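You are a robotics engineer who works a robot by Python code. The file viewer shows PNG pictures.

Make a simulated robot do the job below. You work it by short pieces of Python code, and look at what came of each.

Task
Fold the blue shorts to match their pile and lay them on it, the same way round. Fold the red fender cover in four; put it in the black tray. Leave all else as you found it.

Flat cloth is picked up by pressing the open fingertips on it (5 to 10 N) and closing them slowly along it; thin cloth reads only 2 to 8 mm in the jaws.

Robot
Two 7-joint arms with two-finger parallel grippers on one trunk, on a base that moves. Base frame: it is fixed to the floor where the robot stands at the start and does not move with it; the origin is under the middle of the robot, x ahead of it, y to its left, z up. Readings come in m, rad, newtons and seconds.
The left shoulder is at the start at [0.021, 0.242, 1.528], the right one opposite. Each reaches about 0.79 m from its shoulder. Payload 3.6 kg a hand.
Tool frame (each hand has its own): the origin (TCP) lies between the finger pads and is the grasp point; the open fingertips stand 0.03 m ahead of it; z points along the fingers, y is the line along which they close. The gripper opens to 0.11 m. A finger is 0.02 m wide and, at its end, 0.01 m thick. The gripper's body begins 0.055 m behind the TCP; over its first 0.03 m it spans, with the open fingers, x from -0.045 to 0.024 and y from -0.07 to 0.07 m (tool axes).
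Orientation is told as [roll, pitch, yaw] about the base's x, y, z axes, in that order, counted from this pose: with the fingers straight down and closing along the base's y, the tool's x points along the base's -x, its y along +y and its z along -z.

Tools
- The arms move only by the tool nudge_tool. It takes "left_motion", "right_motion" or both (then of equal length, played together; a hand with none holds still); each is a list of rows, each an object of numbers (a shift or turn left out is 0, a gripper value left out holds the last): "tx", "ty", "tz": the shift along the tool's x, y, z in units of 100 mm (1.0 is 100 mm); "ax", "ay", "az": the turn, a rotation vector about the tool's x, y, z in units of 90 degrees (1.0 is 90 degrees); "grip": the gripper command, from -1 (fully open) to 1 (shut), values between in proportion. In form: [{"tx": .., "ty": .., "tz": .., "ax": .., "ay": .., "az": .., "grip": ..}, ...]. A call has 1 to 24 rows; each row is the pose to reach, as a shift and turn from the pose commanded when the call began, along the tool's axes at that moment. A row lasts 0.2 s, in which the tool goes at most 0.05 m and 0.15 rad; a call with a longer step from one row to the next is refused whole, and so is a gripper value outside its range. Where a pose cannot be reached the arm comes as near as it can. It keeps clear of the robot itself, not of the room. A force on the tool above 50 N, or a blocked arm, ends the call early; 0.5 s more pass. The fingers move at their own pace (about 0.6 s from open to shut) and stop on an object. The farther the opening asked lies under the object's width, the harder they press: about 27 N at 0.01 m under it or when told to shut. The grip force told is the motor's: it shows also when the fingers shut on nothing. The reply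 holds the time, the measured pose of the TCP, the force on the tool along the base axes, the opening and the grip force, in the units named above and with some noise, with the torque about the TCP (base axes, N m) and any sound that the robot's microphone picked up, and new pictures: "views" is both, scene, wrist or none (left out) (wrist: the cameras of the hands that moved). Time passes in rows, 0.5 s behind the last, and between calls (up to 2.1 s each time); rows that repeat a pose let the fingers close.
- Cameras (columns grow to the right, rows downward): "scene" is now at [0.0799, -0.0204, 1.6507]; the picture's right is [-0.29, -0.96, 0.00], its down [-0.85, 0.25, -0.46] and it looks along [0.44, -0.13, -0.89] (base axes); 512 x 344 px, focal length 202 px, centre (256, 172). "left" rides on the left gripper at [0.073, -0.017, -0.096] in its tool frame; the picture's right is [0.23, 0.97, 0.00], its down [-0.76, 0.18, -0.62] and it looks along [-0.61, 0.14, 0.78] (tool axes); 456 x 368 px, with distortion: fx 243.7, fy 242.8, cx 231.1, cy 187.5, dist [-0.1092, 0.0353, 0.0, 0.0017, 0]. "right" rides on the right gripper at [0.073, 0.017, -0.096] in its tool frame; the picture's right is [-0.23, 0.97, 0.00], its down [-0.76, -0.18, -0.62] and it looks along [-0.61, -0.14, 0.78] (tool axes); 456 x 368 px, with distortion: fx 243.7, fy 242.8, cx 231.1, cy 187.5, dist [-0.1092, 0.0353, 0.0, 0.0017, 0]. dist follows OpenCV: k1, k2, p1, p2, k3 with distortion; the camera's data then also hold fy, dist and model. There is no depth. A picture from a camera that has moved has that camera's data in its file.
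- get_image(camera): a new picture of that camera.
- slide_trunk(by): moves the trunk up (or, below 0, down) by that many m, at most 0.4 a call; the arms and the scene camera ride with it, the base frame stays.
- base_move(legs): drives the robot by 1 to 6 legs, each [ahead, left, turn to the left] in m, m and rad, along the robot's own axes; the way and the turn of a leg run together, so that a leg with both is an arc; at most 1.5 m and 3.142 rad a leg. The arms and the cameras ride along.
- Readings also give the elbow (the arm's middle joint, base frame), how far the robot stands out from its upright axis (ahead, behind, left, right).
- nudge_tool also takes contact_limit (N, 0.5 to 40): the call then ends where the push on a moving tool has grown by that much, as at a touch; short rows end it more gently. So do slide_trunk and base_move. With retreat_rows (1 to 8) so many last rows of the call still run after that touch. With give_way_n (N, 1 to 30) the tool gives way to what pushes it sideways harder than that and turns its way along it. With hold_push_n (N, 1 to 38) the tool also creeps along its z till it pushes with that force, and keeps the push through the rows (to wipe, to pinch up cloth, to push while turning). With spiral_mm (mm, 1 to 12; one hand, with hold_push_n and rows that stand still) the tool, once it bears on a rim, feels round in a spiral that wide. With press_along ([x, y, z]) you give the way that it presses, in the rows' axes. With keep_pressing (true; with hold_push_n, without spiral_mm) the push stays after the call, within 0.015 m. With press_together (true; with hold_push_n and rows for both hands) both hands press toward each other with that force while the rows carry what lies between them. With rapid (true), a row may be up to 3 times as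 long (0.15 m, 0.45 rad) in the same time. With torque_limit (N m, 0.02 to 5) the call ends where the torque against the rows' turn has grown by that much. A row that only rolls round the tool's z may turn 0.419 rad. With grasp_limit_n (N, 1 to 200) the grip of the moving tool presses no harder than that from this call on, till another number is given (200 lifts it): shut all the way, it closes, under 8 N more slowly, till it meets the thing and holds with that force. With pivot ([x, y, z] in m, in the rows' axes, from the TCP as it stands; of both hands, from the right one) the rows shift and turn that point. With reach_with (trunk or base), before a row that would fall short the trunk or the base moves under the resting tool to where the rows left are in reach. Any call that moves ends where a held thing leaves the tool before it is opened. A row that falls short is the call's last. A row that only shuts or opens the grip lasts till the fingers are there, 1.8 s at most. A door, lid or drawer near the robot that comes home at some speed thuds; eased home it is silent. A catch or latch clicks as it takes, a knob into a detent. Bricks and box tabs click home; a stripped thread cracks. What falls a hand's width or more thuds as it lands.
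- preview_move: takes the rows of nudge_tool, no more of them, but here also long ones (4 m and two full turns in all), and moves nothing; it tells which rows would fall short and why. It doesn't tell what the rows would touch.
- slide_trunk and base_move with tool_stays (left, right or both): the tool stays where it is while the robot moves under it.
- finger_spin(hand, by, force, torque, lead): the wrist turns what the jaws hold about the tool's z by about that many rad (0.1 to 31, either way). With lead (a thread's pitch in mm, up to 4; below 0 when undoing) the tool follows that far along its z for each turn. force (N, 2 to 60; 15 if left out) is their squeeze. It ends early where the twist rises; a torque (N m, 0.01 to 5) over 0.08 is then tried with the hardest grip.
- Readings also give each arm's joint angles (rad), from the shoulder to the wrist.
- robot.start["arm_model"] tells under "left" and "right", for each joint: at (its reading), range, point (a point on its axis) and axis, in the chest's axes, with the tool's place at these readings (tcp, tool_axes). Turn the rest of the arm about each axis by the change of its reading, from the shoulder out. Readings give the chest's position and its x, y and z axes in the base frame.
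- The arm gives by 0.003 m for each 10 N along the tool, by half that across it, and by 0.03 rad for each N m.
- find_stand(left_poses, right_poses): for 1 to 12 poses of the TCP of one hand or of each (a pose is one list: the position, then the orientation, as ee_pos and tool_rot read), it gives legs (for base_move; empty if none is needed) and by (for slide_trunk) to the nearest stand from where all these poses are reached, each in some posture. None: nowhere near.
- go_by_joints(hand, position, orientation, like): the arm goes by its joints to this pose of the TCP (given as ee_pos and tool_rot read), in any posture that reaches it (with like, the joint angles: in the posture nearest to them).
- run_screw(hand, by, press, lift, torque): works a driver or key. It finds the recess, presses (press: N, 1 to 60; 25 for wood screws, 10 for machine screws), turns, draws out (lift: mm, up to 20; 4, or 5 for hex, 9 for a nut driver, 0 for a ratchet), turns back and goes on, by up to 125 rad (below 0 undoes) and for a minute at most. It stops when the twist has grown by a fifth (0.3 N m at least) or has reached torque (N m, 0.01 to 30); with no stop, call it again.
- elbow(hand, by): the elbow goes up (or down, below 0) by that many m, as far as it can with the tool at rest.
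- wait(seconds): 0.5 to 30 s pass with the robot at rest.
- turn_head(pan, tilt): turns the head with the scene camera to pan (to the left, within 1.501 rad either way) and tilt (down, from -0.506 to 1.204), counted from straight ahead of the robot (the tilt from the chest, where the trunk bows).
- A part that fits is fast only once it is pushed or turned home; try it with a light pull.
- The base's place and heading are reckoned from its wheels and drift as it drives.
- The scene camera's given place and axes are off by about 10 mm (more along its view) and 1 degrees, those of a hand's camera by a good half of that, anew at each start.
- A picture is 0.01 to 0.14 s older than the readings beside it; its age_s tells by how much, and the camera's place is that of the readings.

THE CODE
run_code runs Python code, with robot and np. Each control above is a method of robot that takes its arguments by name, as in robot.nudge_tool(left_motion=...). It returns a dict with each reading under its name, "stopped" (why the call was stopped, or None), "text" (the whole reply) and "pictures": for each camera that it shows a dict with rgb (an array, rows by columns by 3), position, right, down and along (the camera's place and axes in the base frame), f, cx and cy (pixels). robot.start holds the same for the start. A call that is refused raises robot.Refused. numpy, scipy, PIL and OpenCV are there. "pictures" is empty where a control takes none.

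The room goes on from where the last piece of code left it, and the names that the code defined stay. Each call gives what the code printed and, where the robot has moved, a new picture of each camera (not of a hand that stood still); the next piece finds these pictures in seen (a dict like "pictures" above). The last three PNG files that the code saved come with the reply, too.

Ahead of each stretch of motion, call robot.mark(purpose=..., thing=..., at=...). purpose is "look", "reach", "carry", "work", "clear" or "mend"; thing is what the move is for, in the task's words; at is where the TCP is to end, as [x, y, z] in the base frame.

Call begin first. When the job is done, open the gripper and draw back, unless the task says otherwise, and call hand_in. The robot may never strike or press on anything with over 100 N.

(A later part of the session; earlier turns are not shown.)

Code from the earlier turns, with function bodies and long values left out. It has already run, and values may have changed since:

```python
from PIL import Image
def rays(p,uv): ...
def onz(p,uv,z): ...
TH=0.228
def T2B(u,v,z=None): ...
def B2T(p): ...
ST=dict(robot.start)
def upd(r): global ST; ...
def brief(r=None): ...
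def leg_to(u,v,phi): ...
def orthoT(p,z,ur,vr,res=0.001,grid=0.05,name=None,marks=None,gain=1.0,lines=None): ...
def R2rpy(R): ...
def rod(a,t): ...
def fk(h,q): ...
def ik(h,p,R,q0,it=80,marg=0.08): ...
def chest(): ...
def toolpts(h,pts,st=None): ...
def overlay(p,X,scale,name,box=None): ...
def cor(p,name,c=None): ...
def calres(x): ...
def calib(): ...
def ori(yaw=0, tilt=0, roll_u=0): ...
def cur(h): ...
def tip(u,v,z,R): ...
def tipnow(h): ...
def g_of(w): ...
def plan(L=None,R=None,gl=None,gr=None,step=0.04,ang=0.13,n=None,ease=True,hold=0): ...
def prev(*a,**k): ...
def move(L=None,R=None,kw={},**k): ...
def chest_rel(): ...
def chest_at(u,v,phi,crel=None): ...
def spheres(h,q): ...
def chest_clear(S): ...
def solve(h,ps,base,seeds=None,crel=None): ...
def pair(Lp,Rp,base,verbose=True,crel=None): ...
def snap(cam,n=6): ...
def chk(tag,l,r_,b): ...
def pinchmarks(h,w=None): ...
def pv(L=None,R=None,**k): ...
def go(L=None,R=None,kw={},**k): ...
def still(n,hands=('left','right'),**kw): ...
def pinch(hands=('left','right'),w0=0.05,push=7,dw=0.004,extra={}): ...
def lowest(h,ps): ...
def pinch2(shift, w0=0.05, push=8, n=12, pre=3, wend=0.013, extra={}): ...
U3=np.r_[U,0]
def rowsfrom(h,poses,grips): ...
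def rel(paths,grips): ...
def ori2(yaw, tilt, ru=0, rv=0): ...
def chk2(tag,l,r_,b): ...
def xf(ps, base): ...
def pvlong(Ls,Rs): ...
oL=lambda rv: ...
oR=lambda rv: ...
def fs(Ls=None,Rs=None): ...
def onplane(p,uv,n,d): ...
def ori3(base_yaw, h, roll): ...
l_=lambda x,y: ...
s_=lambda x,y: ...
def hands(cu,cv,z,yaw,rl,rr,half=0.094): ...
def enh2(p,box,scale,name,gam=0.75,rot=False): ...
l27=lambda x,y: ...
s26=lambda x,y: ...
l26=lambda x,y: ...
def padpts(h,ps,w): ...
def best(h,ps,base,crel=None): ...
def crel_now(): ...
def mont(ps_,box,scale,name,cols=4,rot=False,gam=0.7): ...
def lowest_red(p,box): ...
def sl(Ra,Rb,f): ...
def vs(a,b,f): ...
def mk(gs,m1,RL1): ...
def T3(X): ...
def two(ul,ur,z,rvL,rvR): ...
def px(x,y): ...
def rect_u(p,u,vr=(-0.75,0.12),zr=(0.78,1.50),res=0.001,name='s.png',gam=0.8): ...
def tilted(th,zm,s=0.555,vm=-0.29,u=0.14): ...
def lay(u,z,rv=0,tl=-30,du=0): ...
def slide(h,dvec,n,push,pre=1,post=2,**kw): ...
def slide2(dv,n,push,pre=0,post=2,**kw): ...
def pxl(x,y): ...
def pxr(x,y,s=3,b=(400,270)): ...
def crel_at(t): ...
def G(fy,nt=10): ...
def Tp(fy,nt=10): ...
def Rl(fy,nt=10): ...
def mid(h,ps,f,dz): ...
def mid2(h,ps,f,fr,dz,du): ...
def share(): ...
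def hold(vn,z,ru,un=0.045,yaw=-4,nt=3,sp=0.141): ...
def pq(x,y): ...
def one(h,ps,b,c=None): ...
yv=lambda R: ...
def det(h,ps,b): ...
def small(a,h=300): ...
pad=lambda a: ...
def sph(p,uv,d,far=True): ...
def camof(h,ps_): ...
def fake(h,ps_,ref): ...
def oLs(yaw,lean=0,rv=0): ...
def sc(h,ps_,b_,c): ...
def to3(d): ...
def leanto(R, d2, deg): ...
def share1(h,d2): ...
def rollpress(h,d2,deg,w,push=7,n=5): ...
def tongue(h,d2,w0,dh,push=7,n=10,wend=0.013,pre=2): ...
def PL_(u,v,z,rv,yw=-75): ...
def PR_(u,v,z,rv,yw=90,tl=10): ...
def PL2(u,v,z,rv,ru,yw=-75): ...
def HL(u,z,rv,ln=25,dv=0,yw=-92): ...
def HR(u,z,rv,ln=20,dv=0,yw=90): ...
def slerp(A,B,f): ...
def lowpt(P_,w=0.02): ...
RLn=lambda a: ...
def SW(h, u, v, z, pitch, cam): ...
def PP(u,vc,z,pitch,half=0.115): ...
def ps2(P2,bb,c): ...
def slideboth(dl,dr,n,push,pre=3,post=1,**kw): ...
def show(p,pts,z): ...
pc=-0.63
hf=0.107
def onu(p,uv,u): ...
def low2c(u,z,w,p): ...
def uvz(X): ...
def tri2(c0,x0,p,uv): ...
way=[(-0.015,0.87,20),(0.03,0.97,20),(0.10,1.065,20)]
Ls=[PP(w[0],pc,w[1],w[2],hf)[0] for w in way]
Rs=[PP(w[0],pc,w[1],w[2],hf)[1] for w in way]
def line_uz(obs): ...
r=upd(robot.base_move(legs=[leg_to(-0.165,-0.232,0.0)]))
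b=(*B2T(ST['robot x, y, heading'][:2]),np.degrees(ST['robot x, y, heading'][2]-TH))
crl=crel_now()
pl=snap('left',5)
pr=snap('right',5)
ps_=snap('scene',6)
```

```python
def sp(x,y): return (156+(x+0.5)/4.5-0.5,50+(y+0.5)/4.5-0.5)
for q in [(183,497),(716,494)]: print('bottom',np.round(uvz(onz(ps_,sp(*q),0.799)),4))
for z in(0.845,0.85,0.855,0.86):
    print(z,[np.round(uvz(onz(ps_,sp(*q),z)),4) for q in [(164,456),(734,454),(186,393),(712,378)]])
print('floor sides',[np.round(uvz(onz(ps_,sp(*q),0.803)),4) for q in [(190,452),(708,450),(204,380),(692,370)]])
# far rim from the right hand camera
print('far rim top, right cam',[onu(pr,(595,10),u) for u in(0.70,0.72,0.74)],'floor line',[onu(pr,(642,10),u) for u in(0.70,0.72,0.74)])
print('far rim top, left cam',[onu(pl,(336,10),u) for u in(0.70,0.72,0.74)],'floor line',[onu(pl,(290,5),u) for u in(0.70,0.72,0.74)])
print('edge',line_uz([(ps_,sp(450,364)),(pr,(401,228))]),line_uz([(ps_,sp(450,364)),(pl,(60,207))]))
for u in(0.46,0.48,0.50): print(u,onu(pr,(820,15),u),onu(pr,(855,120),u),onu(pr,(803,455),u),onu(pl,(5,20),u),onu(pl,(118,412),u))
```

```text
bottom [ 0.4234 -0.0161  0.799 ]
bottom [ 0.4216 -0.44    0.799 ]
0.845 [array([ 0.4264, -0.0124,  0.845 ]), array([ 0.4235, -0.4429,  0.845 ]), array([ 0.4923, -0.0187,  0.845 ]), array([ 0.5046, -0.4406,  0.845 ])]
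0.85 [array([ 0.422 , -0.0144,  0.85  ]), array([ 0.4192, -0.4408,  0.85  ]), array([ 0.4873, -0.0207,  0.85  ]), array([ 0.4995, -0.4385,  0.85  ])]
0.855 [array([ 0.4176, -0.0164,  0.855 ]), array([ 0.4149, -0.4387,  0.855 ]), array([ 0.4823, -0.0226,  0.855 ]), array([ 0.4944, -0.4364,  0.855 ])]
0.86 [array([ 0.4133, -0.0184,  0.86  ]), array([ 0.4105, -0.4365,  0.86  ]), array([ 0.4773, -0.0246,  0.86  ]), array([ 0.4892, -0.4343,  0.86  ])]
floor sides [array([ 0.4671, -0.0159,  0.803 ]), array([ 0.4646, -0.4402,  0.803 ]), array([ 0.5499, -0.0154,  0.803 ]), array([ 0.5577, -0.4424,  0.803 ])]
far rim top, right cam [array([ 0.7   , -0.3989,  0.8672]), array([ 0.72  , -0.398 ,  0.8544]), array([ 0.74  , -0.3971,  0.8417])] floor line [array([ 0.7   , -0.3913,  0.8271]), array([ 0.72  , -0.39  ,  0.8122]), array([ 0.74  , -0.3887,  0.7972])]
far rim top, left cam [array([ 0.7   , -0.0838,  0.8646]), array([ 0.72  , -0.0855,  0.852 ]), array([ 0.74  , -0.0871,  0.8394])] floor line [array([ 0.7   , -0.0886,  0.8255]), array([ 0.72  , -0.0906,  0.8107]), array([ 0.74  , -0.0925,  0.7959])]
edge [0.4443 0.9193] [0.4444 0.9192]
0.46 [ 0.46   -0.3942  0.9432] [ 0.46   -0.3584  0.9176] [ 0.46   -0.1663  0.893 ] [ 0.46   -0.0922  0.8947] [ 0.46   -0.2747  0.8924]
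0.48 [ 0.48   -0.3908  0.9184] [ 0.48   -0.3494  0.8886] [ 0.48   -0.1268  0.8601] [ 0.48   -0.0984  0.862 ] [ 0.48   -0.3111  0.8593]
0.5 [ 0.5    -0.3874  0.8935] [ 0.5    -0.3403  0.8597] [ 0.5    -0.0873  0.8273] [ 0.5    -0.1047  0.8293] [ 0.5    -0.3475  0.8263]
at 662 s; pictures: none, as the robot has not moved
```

```python
tc=-0.2305; hf2=0.1065
for w in [(0.66,1.04,20),(0.68,1.01,20),(0.69,1.0,18),(0.68,0.975,20),(0.67,0.965,20),(0.655,0.957,22),(0.62,0.94,27)]:
    P=PP(w[0],tc,w[1],w[2],hf2); print(w,det('left',P[0],b),det('right',P[1],b))
way=[(0.58,1.06,20),(0.665,1.03,20),(0.68,0.995,20)]
Ls=[PP(w[0],tc,w[1],w[2],hf2)[0] for w in way]; Rs=[PP(w[0],tc,w[1],w[2],hf2)[1] for w in way]
print(pv(Ls,Rs,step=0.028))
way2=way+[(0.672,0.97,20),(0.65,0.955,22),(0.62,0.94,27),(0.58,0.91,35),(0.545,0.87,46),(0.515,0.822,56)]
print(pv([PP(w[0],tc,w[1],w[2],hf2)[0] for w in way2],[PP(w[0],tc,w[1],w[2],hf2)[1] for w in way2],step=0.03))
```

```text
(0.66, 1.04, 20) (np.float64(0.076), np.float64(0.47), np.float64(0.272)) (np.float64(0.078), np.float64(0.49), np.float64(0.272))
(0.68, 1.01, 20) None None
(0.69, 1.0, 18) None None
(0.68, 0.975, 20) None None
(0.67, 0.965, 20) None None
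(0.655, 0.957, 22) None (np.float64(0.048), np.float64(0.16), np.float64(0.196))
(0.62, 0.94, 27) (np.float64(0.08), np.float64(0.52), np.float64(0.196)) (np.float64(0.081), np.float64(0.53), np.float64(0.196))
left hand would fall short: row 10, 11 (row 10: the arm is stretched; short by 0.013 m and 0.0 rad; the last pose is in reach with the trunk moved by -0.15 m; with reach_with the robot looks for a place from which the rows are in reach)
right hand would fall short: row 10, 11 (row 10: the arm is stretched; short by 0.012 m and 0.0 rad; the last pose is in reach with the trunk moved by -0.15 m; with reach_with the robot looks for a place from which the rows are in reach)
left hand would fall short: row 9, 10 (row 9: the arm is stretched; short by 0.017 m and 0.0 rad; another posture of the arm reaches the last pose; with reach_with the robot looks for a place from which the rows are in reach)
right hand would fall short: row 9, 10 (row 9: the arm is stretched; short by 0.017 m and 0.0 rad; another posture of the arm reaches the last pose; with reach_with the robot looks for a place from which the rows are in reach)
at 662 s; pictures: scene
```

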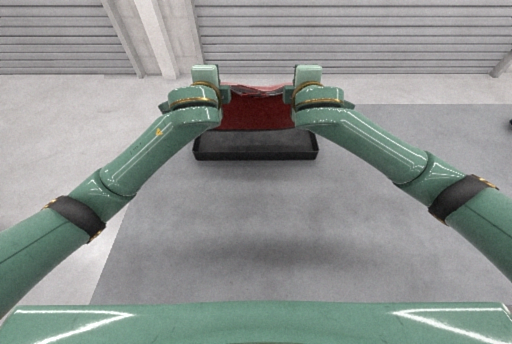

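```python
print(ST.get('trunk height'),[k for k in ST if 'trunk' in k],crl[0],ST['chest position'])
for t in(-0.33,-0.36,-0.385,-0.40):
    c=crel_at(t); print(t,c[0],np.degrees(np.arcsin(-c[1][2,0])))
    print([ (w,sc('left',PP(w[0],tc,w[1],w[2],hf2)[0],b,c)) for w in [(0.68,0.99,20),(0.68,0.97,20),(0.655,0.957,22),(0.58,0.91,35),(0.515,0.822,56),(0.46,0.87,62),(0.40,1.0,55)]])
```

```text
None ['trunk travel left (down, up)'] [ 0.0419 -0.0004  1.2317] [0.3258, -0.1553, 1.2317]
-0.33 [ 0.0503 -0.002   1.1988] 7.943701368007266
[((0.68, 0.99, 20), 0.9), ((0.68, 0.97, 20), None), ((0.655, 0.957, 22), 1.6), ((0.58, 0.91, 35), 2.3), ((0.515, 0.822, 56), 2.2), ((0.46, 0.87, 62), 2.6), ((0.4, 1.0, 55), 2.0)]
-0.36 [ 0.0608 -0.002   1.1688] 9.616569919986182
[((0.68, 0.99, 20), 1.6), ((0.68, 0.97, 20), 1.5), ((0.655, 0.957, 22), 1.9), ((0.58, 0.91, 35), 2.4), ((0.515, 0.822, 56), 2.4), ((0.46, 0.87, 62), 2.8), ((0.4, 1.0, 55), 1.9)]
-0.385 [ 0.0695 -0.002   1.1438] 11.010627046635278
[((0.68, 0.99, 20), 1.8), ((0.68, 0.97, 20), 1.8), ((0.655, 0.957, 22), 2.1), ((0.58, 0.91, 35), 2.5), ((0.515, 0.822, 56), 2.5), ((0.46, 0.87, 62), 2.8), ((0.4, 1.0, 55), 1.8)]
-0.4 [ 0.0748 -0.002   1.1288] 11.847061322624738
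[((0.68, 0.99, 20), 1.9), ((0.68, 0.97, 20), 1.9), ((0.655, 0.957, 22), 2.2), ((0.58, 0.91, 35), 2.6), ((0.515, 0.822, 56), 2.6), ((0.46, 0.87, 62), 2.9), ((0.4, 1.0, 55), 1.8)]
at 662 s; pictures: none, as the robot has not moved
```

```python
way=[(0.645,1.065,20)]
Ls=[PP(w[0],tc,w[1],w[2],hf2)[0] for w in way]; Rs=[PP(w[0],tc,w[1],w[2],hf2)[1] for w in way]
robot.mark(purpose='carry',thing='red fender cover',at=[float(x) for x in PP(0.515,tc,0.822,56,hf2)[0][0]])
r=go(Ls,Rs,step=0.026)
if r is not None and r['stopped'] is None:
    r=upd(robot.slide_trunk(by=-0.063)); brief(r); print(r['text'][-700:])
crl=crel_now(); print(crl[0])
print(tipnow('left'),tipnow('right'))
pl=snap('left',5); pr=snap('right',5); ps_=snap('scene',6)
enh2(pl,(0,0,456,368),2,'l.png',gam=0.6); enh2(pr,(0,0,456,368),2,'r.png',gam=0.6); enh2(ps_,(156,30,356,170),4.5,'s.png',gam=0.6)
```

```text
stopped: None | t 665.2 base [0.2849, -0.1642, 0.224] T [-0.1682 -0.2243]
left T [ 0.6159 -0.1237] z 1.0747 rot [1.222, 0.0, -1.344] F [0.3, 2.4, 2.0] w 0.0054 gf 26.8 elb [0.1866 0.0209] 1.117
right T [ 0.6175 -0.3373] z 1.0751 rot [-1.225, -0.002, 1.798] F [1.7, 0.0, -2.0] w 0.0051 gf 27.3 elb [ 0.1891 -0.4848] 1.133
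["left joints allow a turn about the tool's z of: [3.491, -4.363]", "right joints allow a turn about the tool's z of: [4.363, -3.491]"]
stopped: None | t 666.7 base [0.2849, -0.1642, 0.224] T [-0.1682 -0.2243]
left T [ 0.6157 -0.1236] z 1.0140 rot [1.225, 0.0, -1.338] F [0.4, 2.1, 2.3] w 0.0054 gf 27.5 elb [0.1891 0.0114] 1.0171
right T [ 0.6167 -0.3369] z 1.0143 rot [-1.223, -0.002, 1.799] F [1.5, 0.0, -1.8] w 0.0051 gf 26.4 elb [ 0.1902 -0.4758] 1.024
angles: [1.166, 0.042, -0.651, 1.044, 0.12, -0.991, -0.562]
left_elbow: [0.5797, 0.1462, 1.0171]
right_ee_pos: [1.075, -0.0964, 1.0143]
right_tool_rot: [-1.223, -0.002, 1.799]
right_ft_force: [1.5, 0.0, -1.8]
right_moment: [0.03, -0.03, 0.06]
right_gripper_width: 0.0051
right_gripper_force: 26.4
right_joint angles: [1.197, 0.089, -0.731, 1.04, 0.182, -0.976, -0.527]
right_elbow: [0.6909, -0.3281, 1.024]
trunk travel left (down, up): [-0.282, 0.481]
robot x, y, heading: [0.2849, -0.1642, 0.224]
stands out: [0.82, 0.31, 0.31, 0.32]
chest position: [0.344, -0.1509, 1.1688]
chest axes: [[0.962, 0.2182, -0.1639], [-0.2212, 0.9752, 0.0001], [0.1599, 0.0362, 0.9865]]
head pan, tilt: [-0.002, 0.948]
[ 0.0606 -0.0002  1.1688]
[ 0.6439 -0.1235  1.0038] [ 0.6449 -0.3369  1.0041]
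at 667 s; pictures: scene, right, left, l.png, r.png, s.png
```

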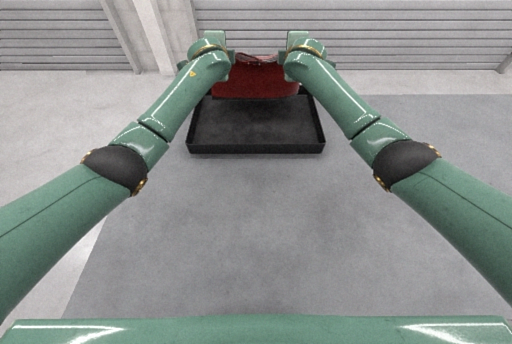

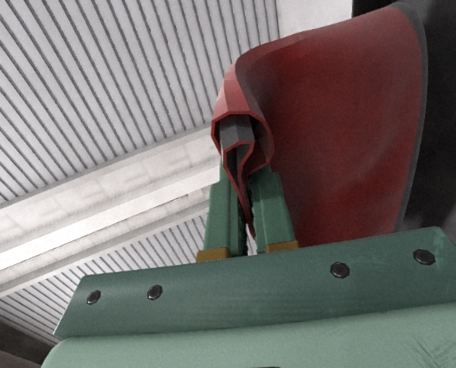

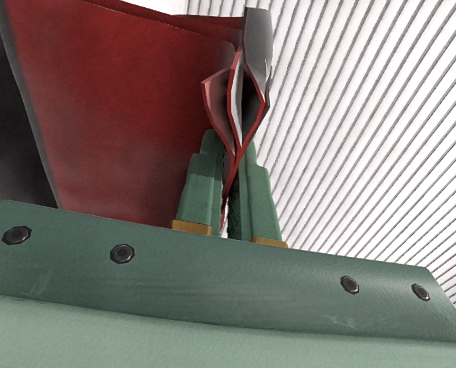

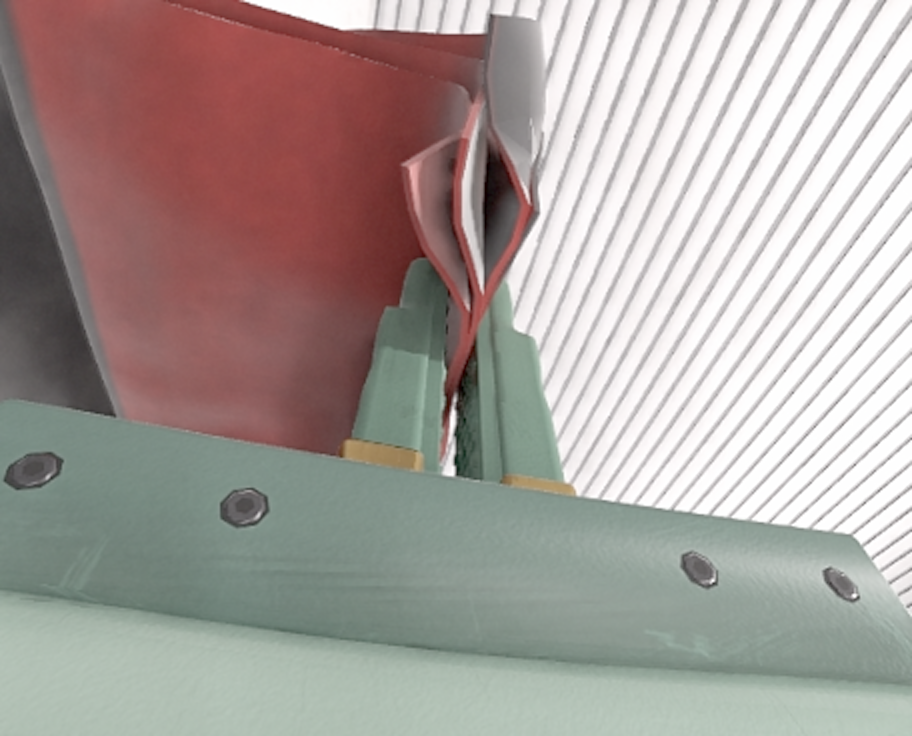

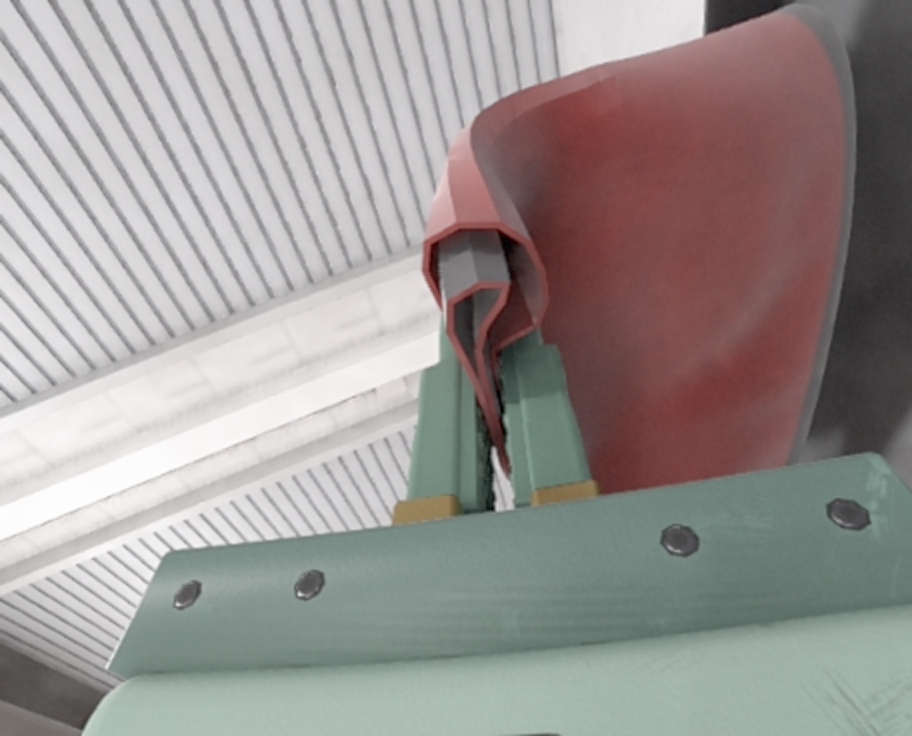

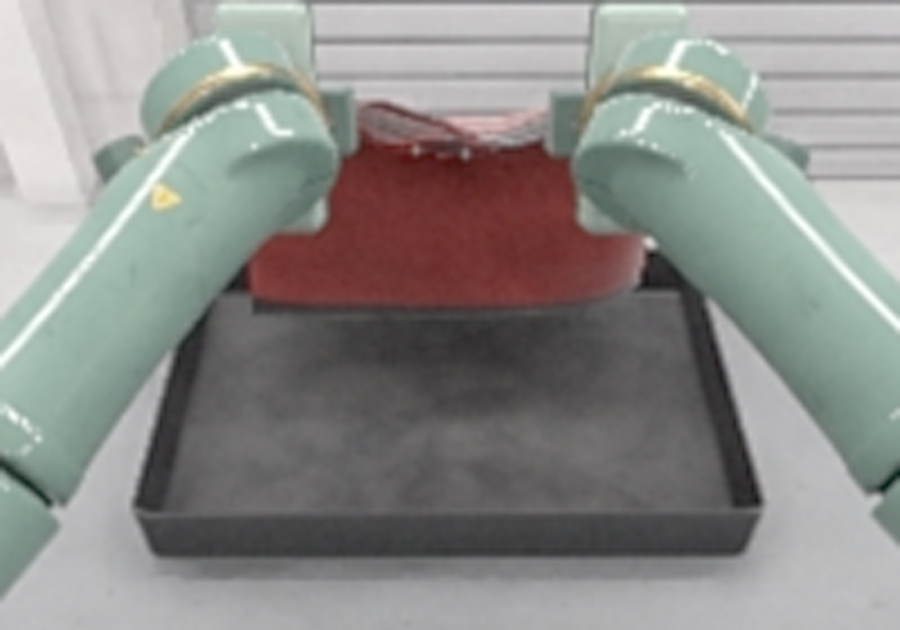

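```python
def sp(x,y): return (156+(x+0.5)/4.5-0.5,30+(y+0.5)/4.5-0.5)
print('edge mid',line_uz([(ps_,sp(450,313)),(pr,(401,228))]),line_uz([(ps_,sp(450,313)),(pl,(58,207))]))
print('edge right',line_uz([(ps_,sp(590,306)),(pr,(428,70))]),'left',line_uz([(ps_,sp(290,311)),(pl,(3,30))]))
for z in(0.835,0.845,0.855): print(z,[np.round(uvz(onz(ps_,sp(*q),z)),3) for q in [(251,312),(450,313),(590,306),(640,285)]])
print('near rim',[np.round(uvz(onz(ps_,sp(*q),0.85)),4) for q in [(136,512),(764,510)]],[np.round(uvz(onz(ps_,sp(*q),0.799)),4) for q in [(154,557),(748,555)]])
print('floor far',[np.round(uvz(onz(ps_,sp(*q),0.804)),4) for q in [(212,292),(682,290)]])
```

```text
edge mid [0.6353 0.8521] [0.6347 0.8525]
edge right [0.6538 0.8448] left [0.6266 0.8609]
0.835 [array([ 0.663, -0.064,  0.835]), array([ 0.66 , -0.231,  0.835]), array([ 0.668, -0.349,  0.835]), array([ 0.697, -0.395,  0.835])]
0.845 [array([ 0.648, -0.067,  0.845]), array([ 0.645, -0.23 ,  0.845]), array([ 0.654, -0.346,  0.845]), array([ 0.682, -0.392,  0.845])]
0.855 [array([ 0.634, -0.07 ,  0.855]), array([ 0.631, -0.23 ,  0.855]), array([ 0.639, -0.344,  0.855]), array([ 0.667, -0.388,  0.855])]
near rim [array([ 0.4214, -0.0166,  0.85  ]), array([ 0.4186, -0.4399,  0.85  ])] [array([ 0.4252, -0.0144,  0.799 ]), array([ 0.4222, -0.4435,  0.799 ])]
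floor far [array([ 0.7372, -0.014 ,  0.804 ]), array([ 0.7359, -0.4444,  0.804 ])]
at 667 s; pictures: none, as the robot has not moved
```

```python
way=[(0.672,0.99,20),(0.686,0.968,20),(0.676,0.953,21),(0.648,0.941,24),(0.605,0.922,31)]
Ls=[PP(w[0],tc,w[1],w[2],hf2)[0] for w in way]; Rs=[PP(w[0],tc,w[1],w[2],hf2)[1] for w in way]
r=go(Ls,Rs,step=0.016)
print(tipnow('left'),tipnow('right'))
pl=snap('left',5); pr=snap('right',5); ps_=snap('scene',6)
enh2(pl,(0,0,456,368),2,'l.png',gam=0.6); enh2(pr,(0,0,456,368),2,'r.png',gam=0.6); enh2(ps_,(156,30,356,170),4.5,'s.png',gam=0.6)
```

```text
stopped: None | t 669.9 base [0.2849, -0.1642, 0.224] T [-0.1682 -0.2243]
left T [ 0.5785 -0.1243] z 0.9354 rot [1.028, -0.002, -1.349] F [0.0, 1.5, 2.0] w 0.0054 gf 27.1 elb [0.1668 0.0156] 0.981
right T [ 0.5794 -0.3373] z 0.9357 rot [-1.03, 0.005, 1.801] F [1.4, 0.2, -1.6] w 0.0051 gf 27.3 elb [ 0.1687 -0.4808] 0.989
["left joints allow a turn about the tool's z of: [3.665, -4.189]", "right joints allow a turn about the tool's z of: [4.189, -3.665]"]
[ 0.6042 -0.1245  0.9199] [ 0.6051 -0.3373  0.9203]
at 670 s; pictures: scene, right, left, l.png, r.png, s.png
```

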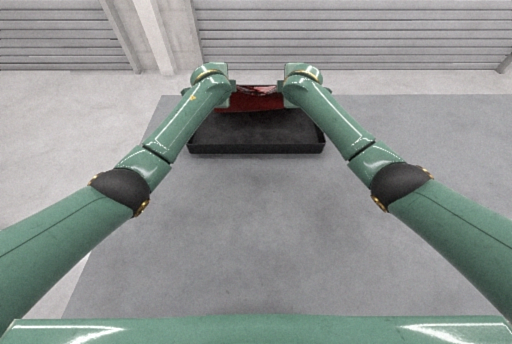

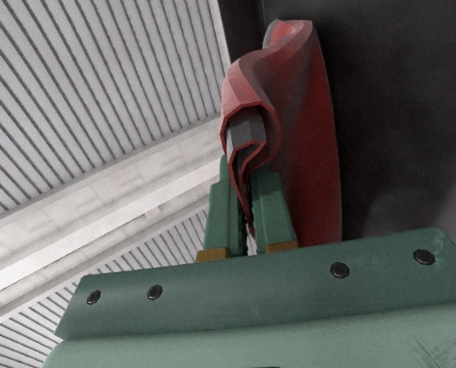

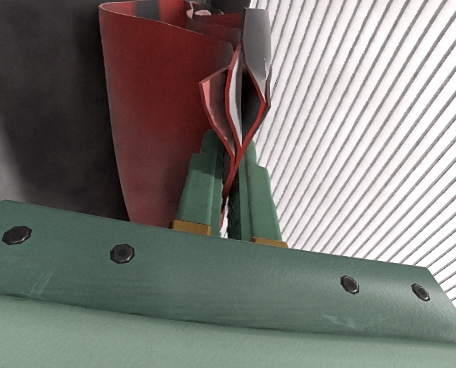

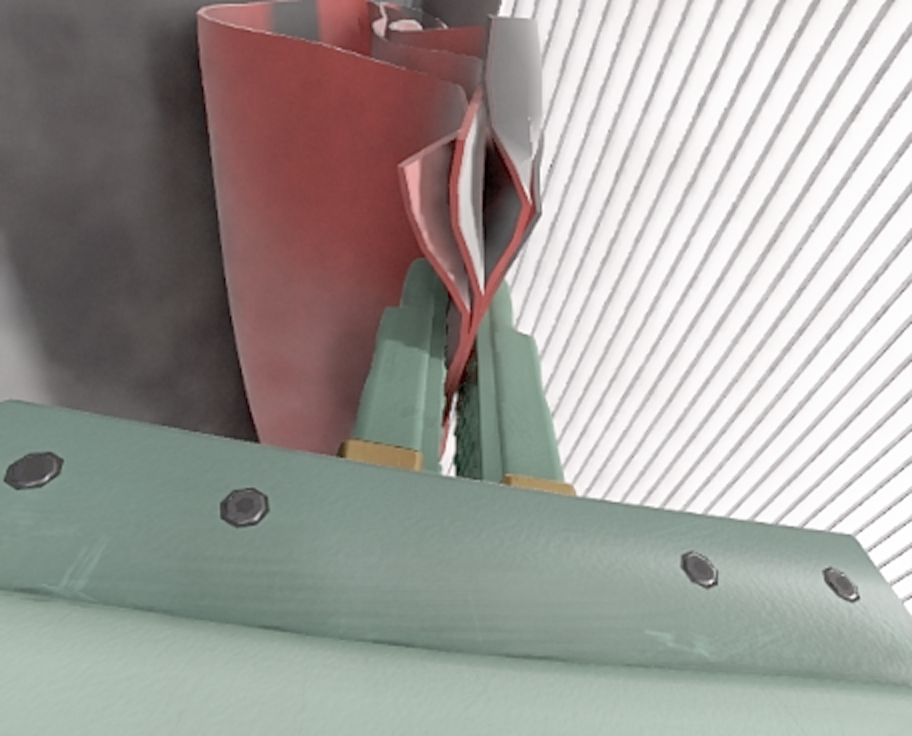

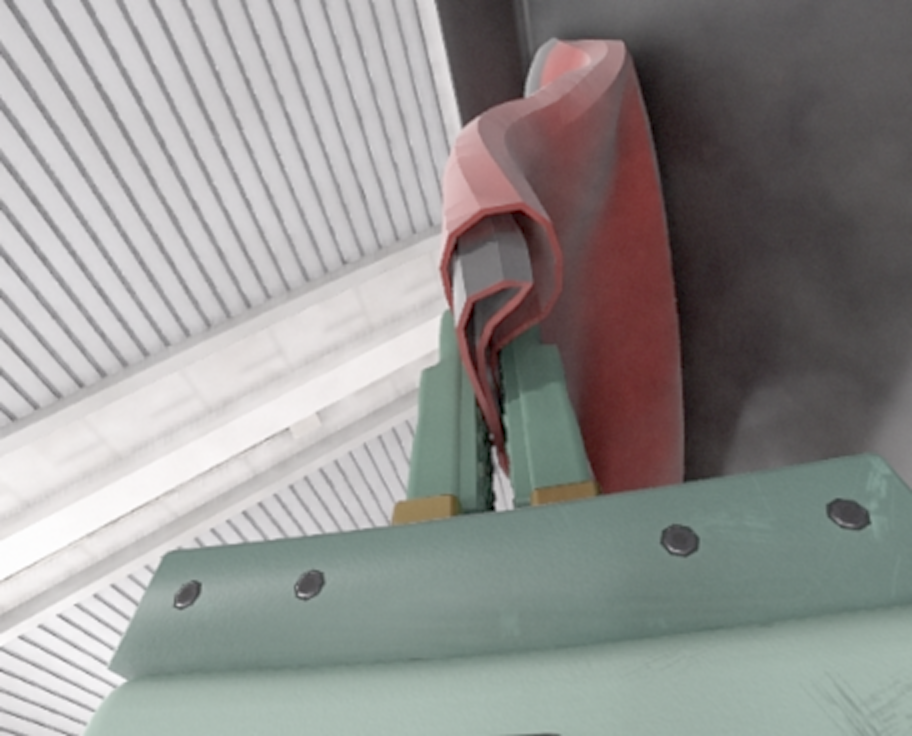

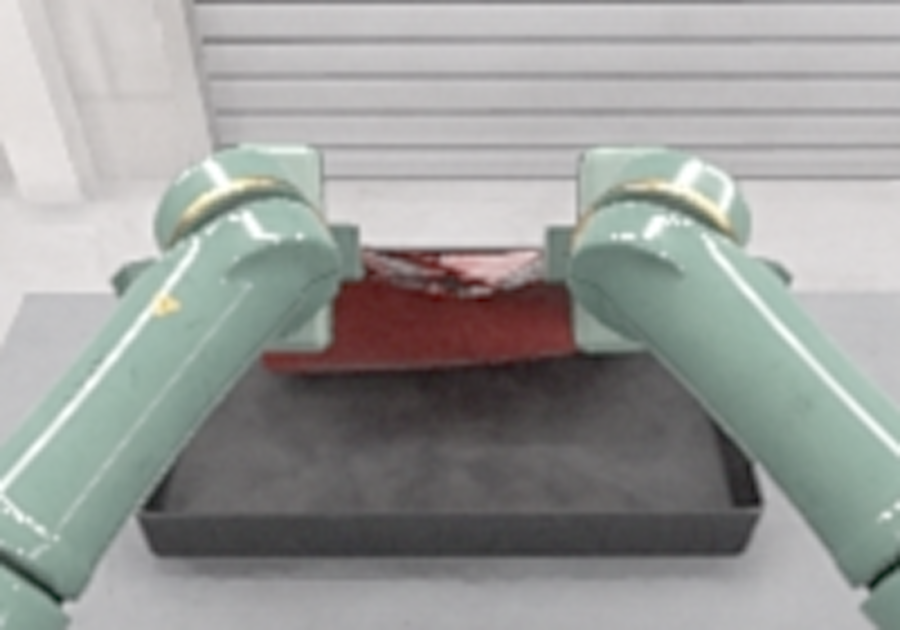

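```python
print('crease right',np.round(uvz(onz(pr,(265,40),0.815)),3),np.round(uvz(onz(pr,(277,20),0.812)),3),'left',np.round(uvz(onz(pl,(215,10),0.815)),3))
way=[(0.565,0.897,38),(0.53,0.868,46),(0.511,0.842,52),(0.505,0.824,56)]
Ls=[PP(w[0],tc,w[1],w[2],hf2)[0] for w in way]; Rs=[PP(w[0],tc,w[1],w[2],hf2)[1] for w in way]
print([lowpt(p,0.005) for p in Ls])
r=go(Ls,Rs,step=0.02,ang=0.07)
print(tipnow('left'),tipnow('right'))
pl=snap('left',5); pr=snap('right',5); ps_=snap('scene',6)
enh2(pl,(0,0,456,368),2,'l.png',gam=0.6); enh2(pr,(0,0,456,368),2,'r.png',gam=0.6); enh2(ps_,(156,30,356,170),4.5,'s.png',gam=0.6)
```

```text
crease right [ 0.713 -0.382  0.815] [ 0.695 -0.398  0.812] left [ 0.722 -0.068  0.815]
[(0.894, 0.8871), (0.881, 0.8593), (0.866, 0.8343), (0.855, 0.817)]
stopped: None | t 672.2 base [0.2849, -0.1642, 0.224] T [-0.1682 -0.2243]
left T [ 0.4888 -0.1233] z 0.8498 rot [0.592, -0.002, -1.344] F [-0.1, 1.5, 1.3] w 0.0051 gf 26.7 elb [0.1314 0.0051] 0.941
right T [ 0.4881 -0.336 ] z 0.8482 rot [-0.59, -0.002, 1.796] F [0.9, 0.4, -1.2] w 0.0051 gf 26.7 elb [ 0.1349 -0.4752] 0.9469
["left joints allow a turn about the tool's z of: [2.967, -1.745]", "right joints allow a turn about the tool's z of: [2.269, -2.967]"]
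[ 0.5055 -0.1234  0.8249] [ 0.5048 -0.336   0.8233]
at 672 s; pictures: scene, right, left, l.png, r.png, s.png
```

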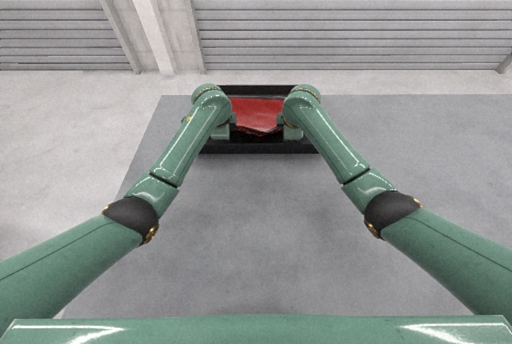

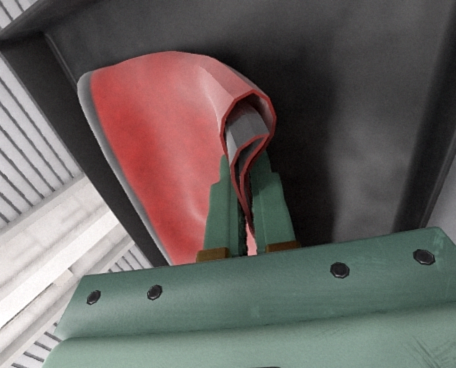

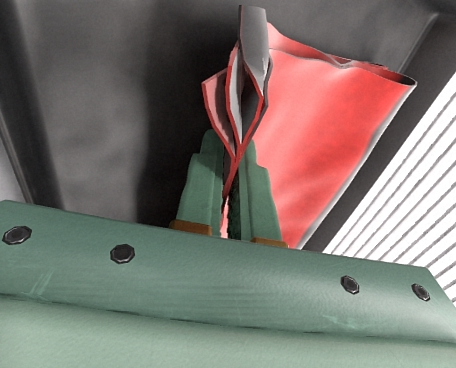

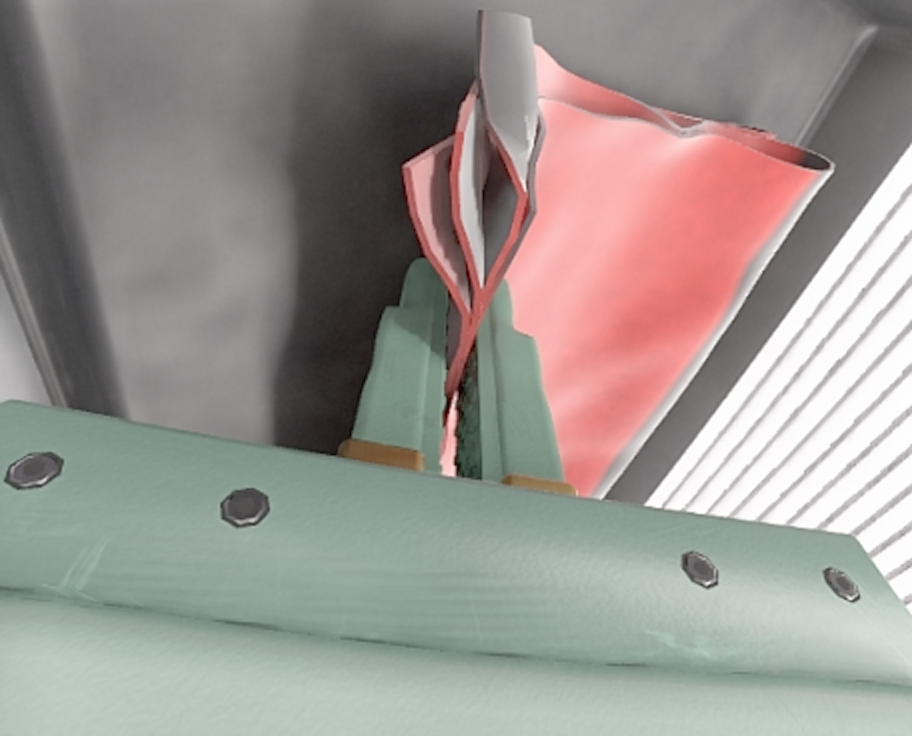

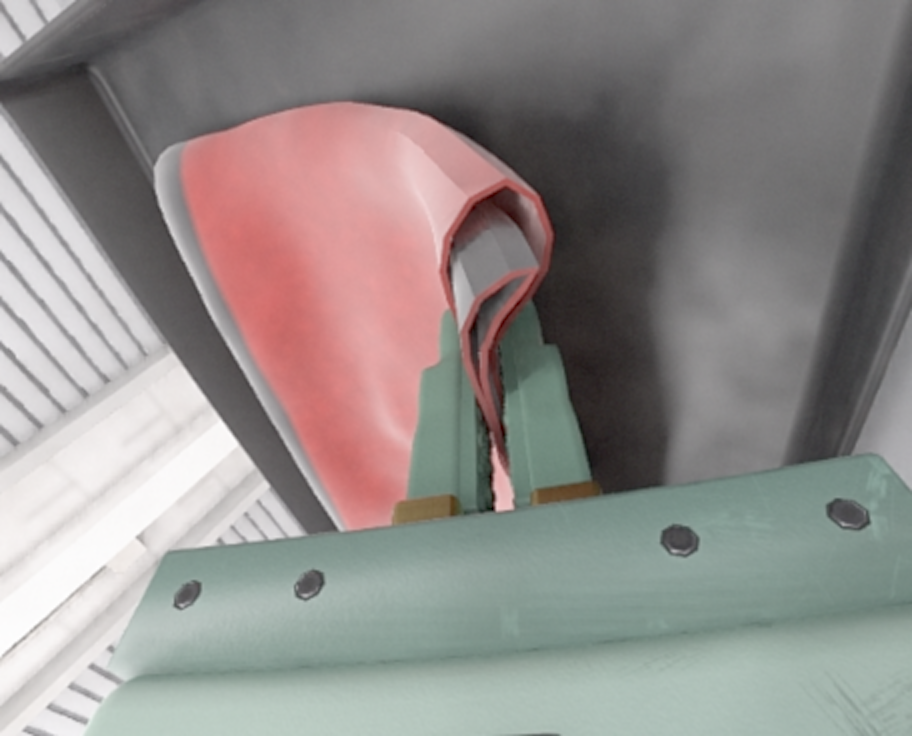

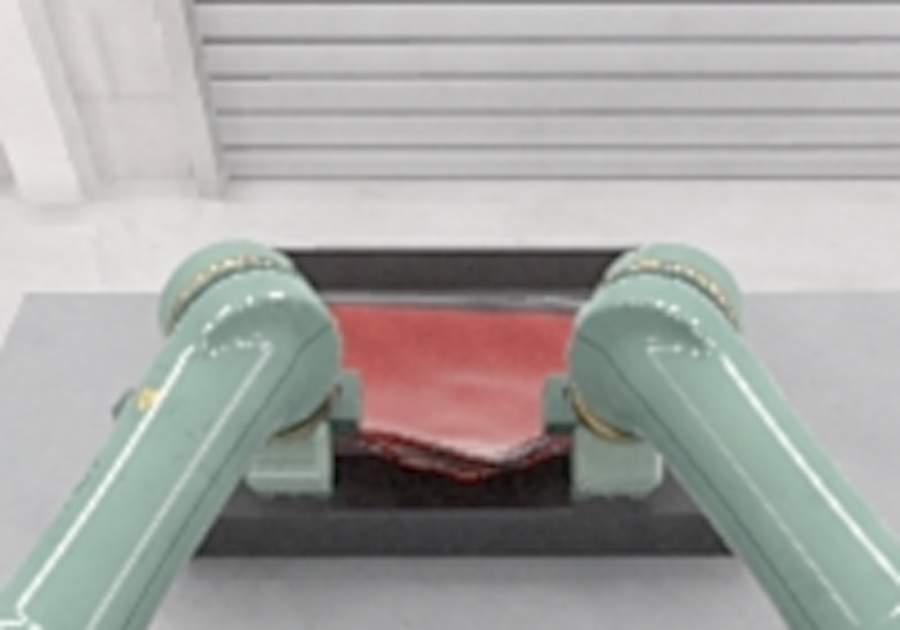

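```python
seq=[(0.505,0.825,56,0.016),(0.504,0.826,56,0.026),(0.499,0.828,56,0.028),(0.491,0.833,57,0.028),(0.483,0.840,58,0.028),(0.475,0.849,59,0.028),(0.468,0.861,60,0.028),(0.461,0.877,60,0.028),(0.456,0.897,60,0.028),(0.453,0.912,60,0.028)]
PPs=[PP(u,tc+0.0008,z,p,0.1063) for u,z,p,w in seq]
print([lowpt(p[0],s[3]) for p,s in zip(PPs,seq)])
robot.mark(purpose='clear',thing='red fender cover',at=[float(x) for x in PPs[-1][0][0]])
r=rel({'left':[p[0] for p in PPs],'right':[p[1] for p in PPs]},[s[3] for s in seq])
print(tipnow('left'),tipnow('right'))
pl=snap('left',5); pr=snap('right',5); ps_=snap('scene',6)
enh2(pl,(0,0,456,368),2,'l.png',gam=0.7); enh2(pr,(0,0,456,368),2,'r.png',gam=0.7); enh2(ps_,(156,30,356,170),4.5,'s.png',gam=0.6)
```

```text
[(0.856, 0.8149), (0.857, 0.8131), (0.859, 0.8146), (0.866, 0.8199), (0.875, 0.8273), (0.886, 0.8366), (0.9, 0.849), (0.916, 0.865), (0.936, 0.885), (0.951, 0.9)]
stopped: None | t 674.8 base [0.2849, -0.1642, 0.224] T [-0.1682 -0.2243]
left T [ 0.4386 -0.1243] z 0.9379 rot [0.52, 0.002, -1.341] F [0.0, 1.2, 1.2] w 0.0291 gf 0.0 elb [ 0.1237 -0.0332] 0.9391
right T [ 0.4376 -0.3368] z 0.9384 rot [-0.53, -0.003, 1.798] F [0.6, 0.5, -1.2] w 0.0291 gf 0.1 elb [ 0.1306 -0.4577] 0.9431
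[ 0.4535 -0.1242  0.9119] [ 0.4528 -0.3367  0.9125]
at 675 s; pictures: scene, right, left, l.png, r.png, s.png
```

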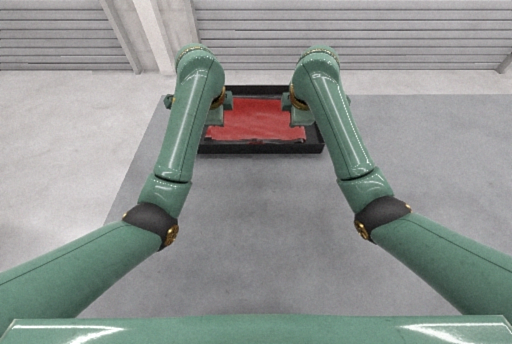

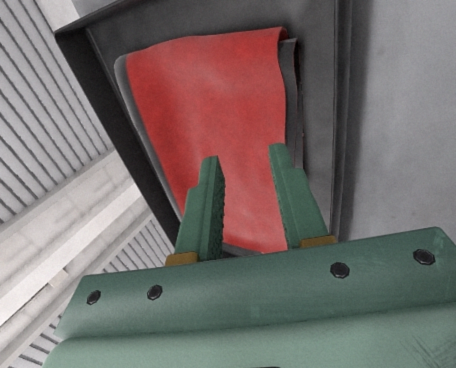

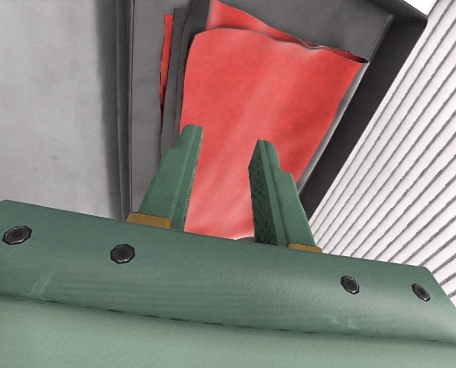

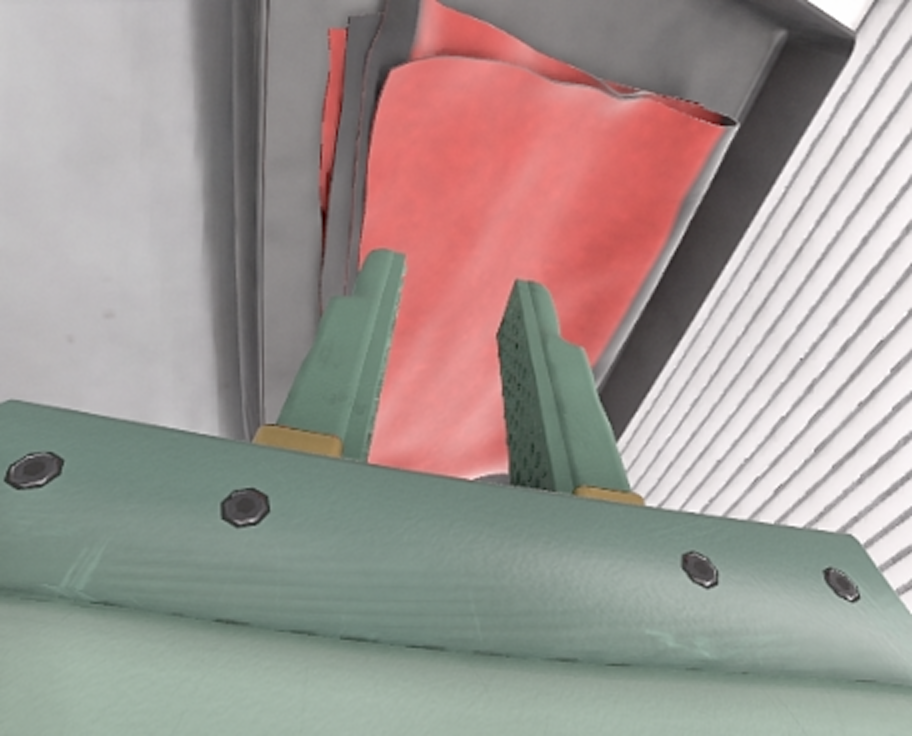

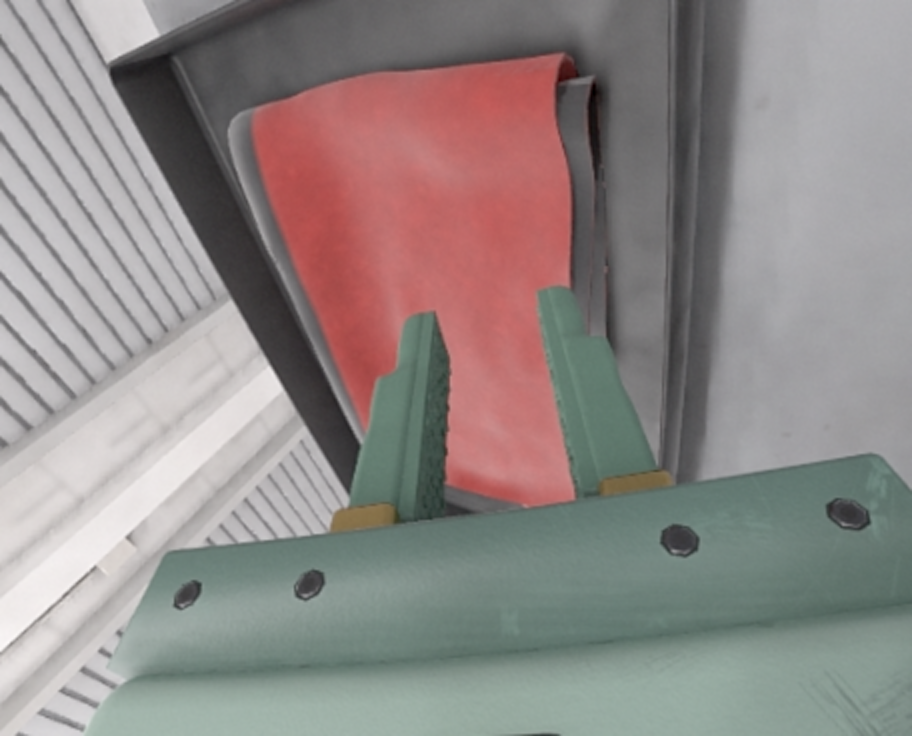

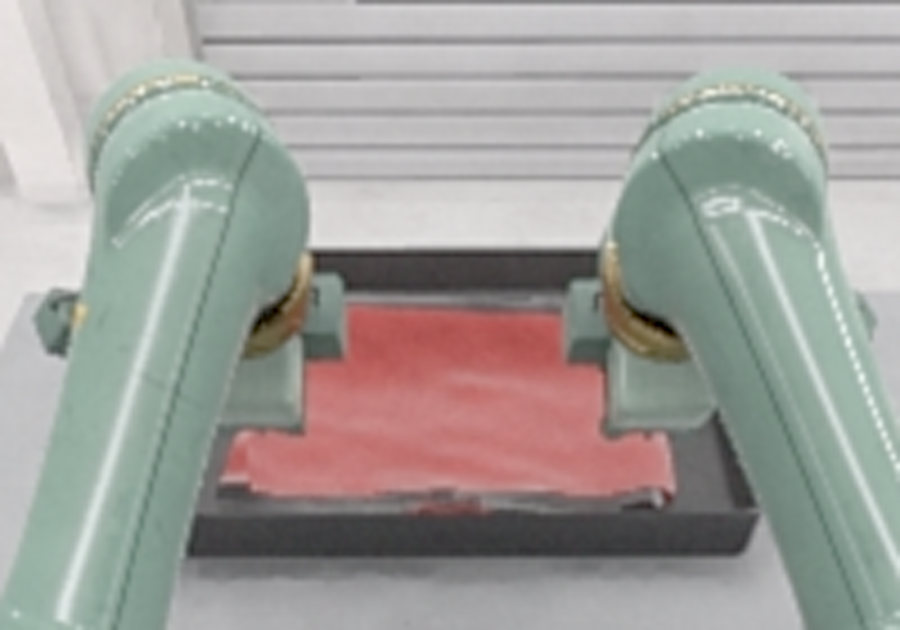

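```python
a=orthoT(pl,0.812,(0.38,0.78),(-0.48,0.02),res=0.0007,gain=1.1); c=orthoT(pr,0.812,(0.38,0.78),(-0.48,0.02),res=0.0007,gain=1.2)
Image.fromarray(a).save('ol.png'); Image.fromarray(c).save('or.png')
orthoT(ps_,0.815,(0.38,0.78),(-0.48,0.02),res=0.0007,gain=1.4,name='os.png')
for w in [(0.40,1.0,58,0.15),(0.30,1.04,55,0.2),(0.25,1.05,55,0.24),(0.22,1.05,55,0.28)]:
    P=PP(w[0],tc,w[1],w[2],w[3]); print(w,det('left',P[0],b),det('right',P[1],b))
```

```text
(0.4, 1.0, 58, 0.15) (np.float64(0.134), np.float64(0.56), np.float64(0.217)) (np.float64(0.144), np.float64(0.55), np.float64(0.265))
(0.3, 1.04, 55, 0.2) (np.float64(0.129), np.float64(0.11), np.float64(0.27)) (np.float64(0.135), np.float64(0.11), np.float64(0.269))
(0.25, 1.05, 55, 0.24) None None
(0.22, 1.05, 55, 0.28) None None
at 675 s; pictures: ol.png, or.png, os.png
```

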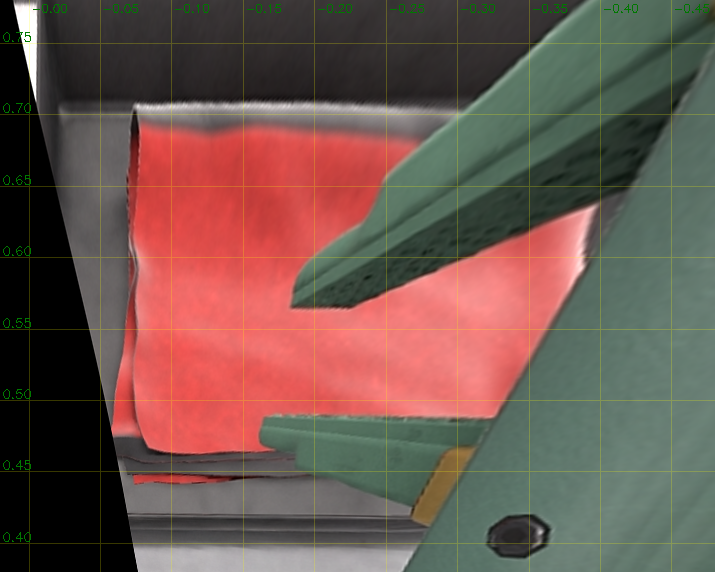

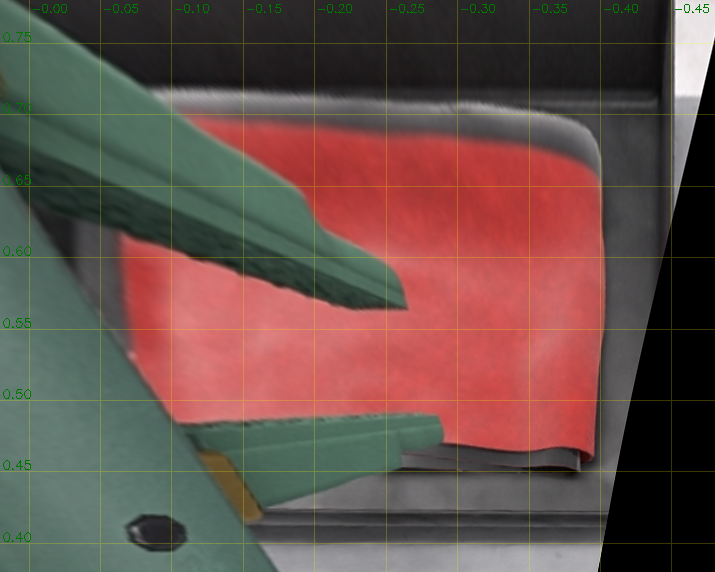

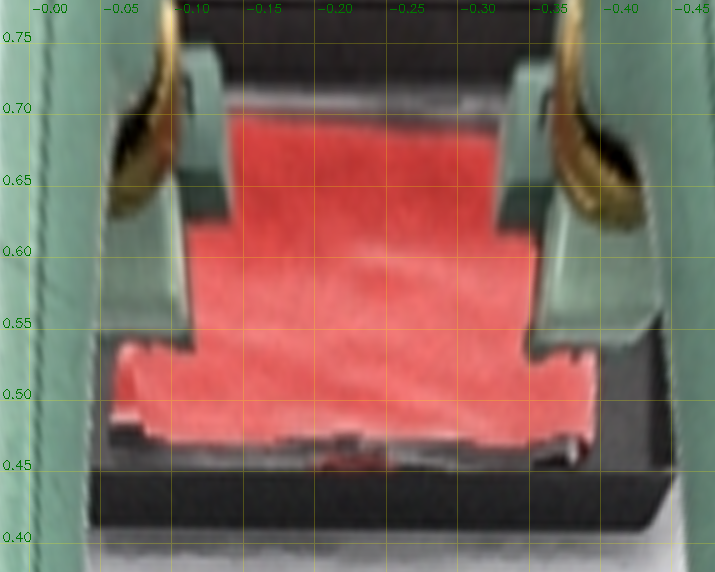

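```python
way=[(0.42,0.965,56,0.135),(0.32,1.0,48,0.21)]
for w in way:
    P=PP(w[0],tc,w[1],w[2],w[3]); print(w,det('left',P[0],b),det('right',P[1],b))
Ls=[PP(w[0],tc,w[1],w[2],w[3])[0] for w in way]; Rs=[PP(w[0],tc,w[1],w[2],w[3])[1] for w in way]
robot.mark(purpose='clear',thing='red fender cover',at=[float(x) for x in Ls[-1][0]])
r=go(Ls,Rs,gl=0.11,gr=0.11,step=0.035)
print(tipnow('left'),tipnow('right'))
pl=snap('left',5); pr=snap('right',5); ps_=snap('scene',8)
enh2(pl,(0,0,456,368),2,'l.png',gam=0.7); enh2(pr,(0,0,456,368),2,'r.png',gam=0.7); enh2(ps_,(176,75,336,165),6,'s.png',gam=0.6)
```

```text
(0.42, 0.965, 56, 0.135) (np.float64(0.137), np.float64(0.63), np.float64(0.251)) (np.float64(0.139), np.float64(0.63), np.float64(0.251))
(0.32, 1.0, 48, 0.21) (np.float64(0.142), np.float64(0.08), np.float64(0.27)) (np.float64(0.147), np.float64(0.08), np.float64(0.271))
stopped: None | t 678.3 base [0.2849, -0.1642, 0.224] T [-0.1682 -0.2243]
left T [ 0.2987 -0.0203] z 1.0219 rot [0.735, 0.0, -1.346] F [-0.1, 1.4, 1.7] w 0.1098 gf 0.0 elb [0.1018 0.2317] 1.038
right T [ 0.2999 -0.4399] z 1.0231 rot [-0.73, -0.004, 1.805] F [1.1, 0.7, -1.4] w 0.1092 gf 0.0 elb [ 0.0927 -0.6934] 1.049
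["left joints allow a turn about the tool's z of: [3.316, -2.618]", "right joints allow a turn about the tool's z of: [2.618, -3.316]"]
[ 0.3188 -0.0204  0.9996] [ 0.3199 -0.4397  1.0007]
at 678 s; pictures: scene, right, left, l.png, r.png, s.png
```

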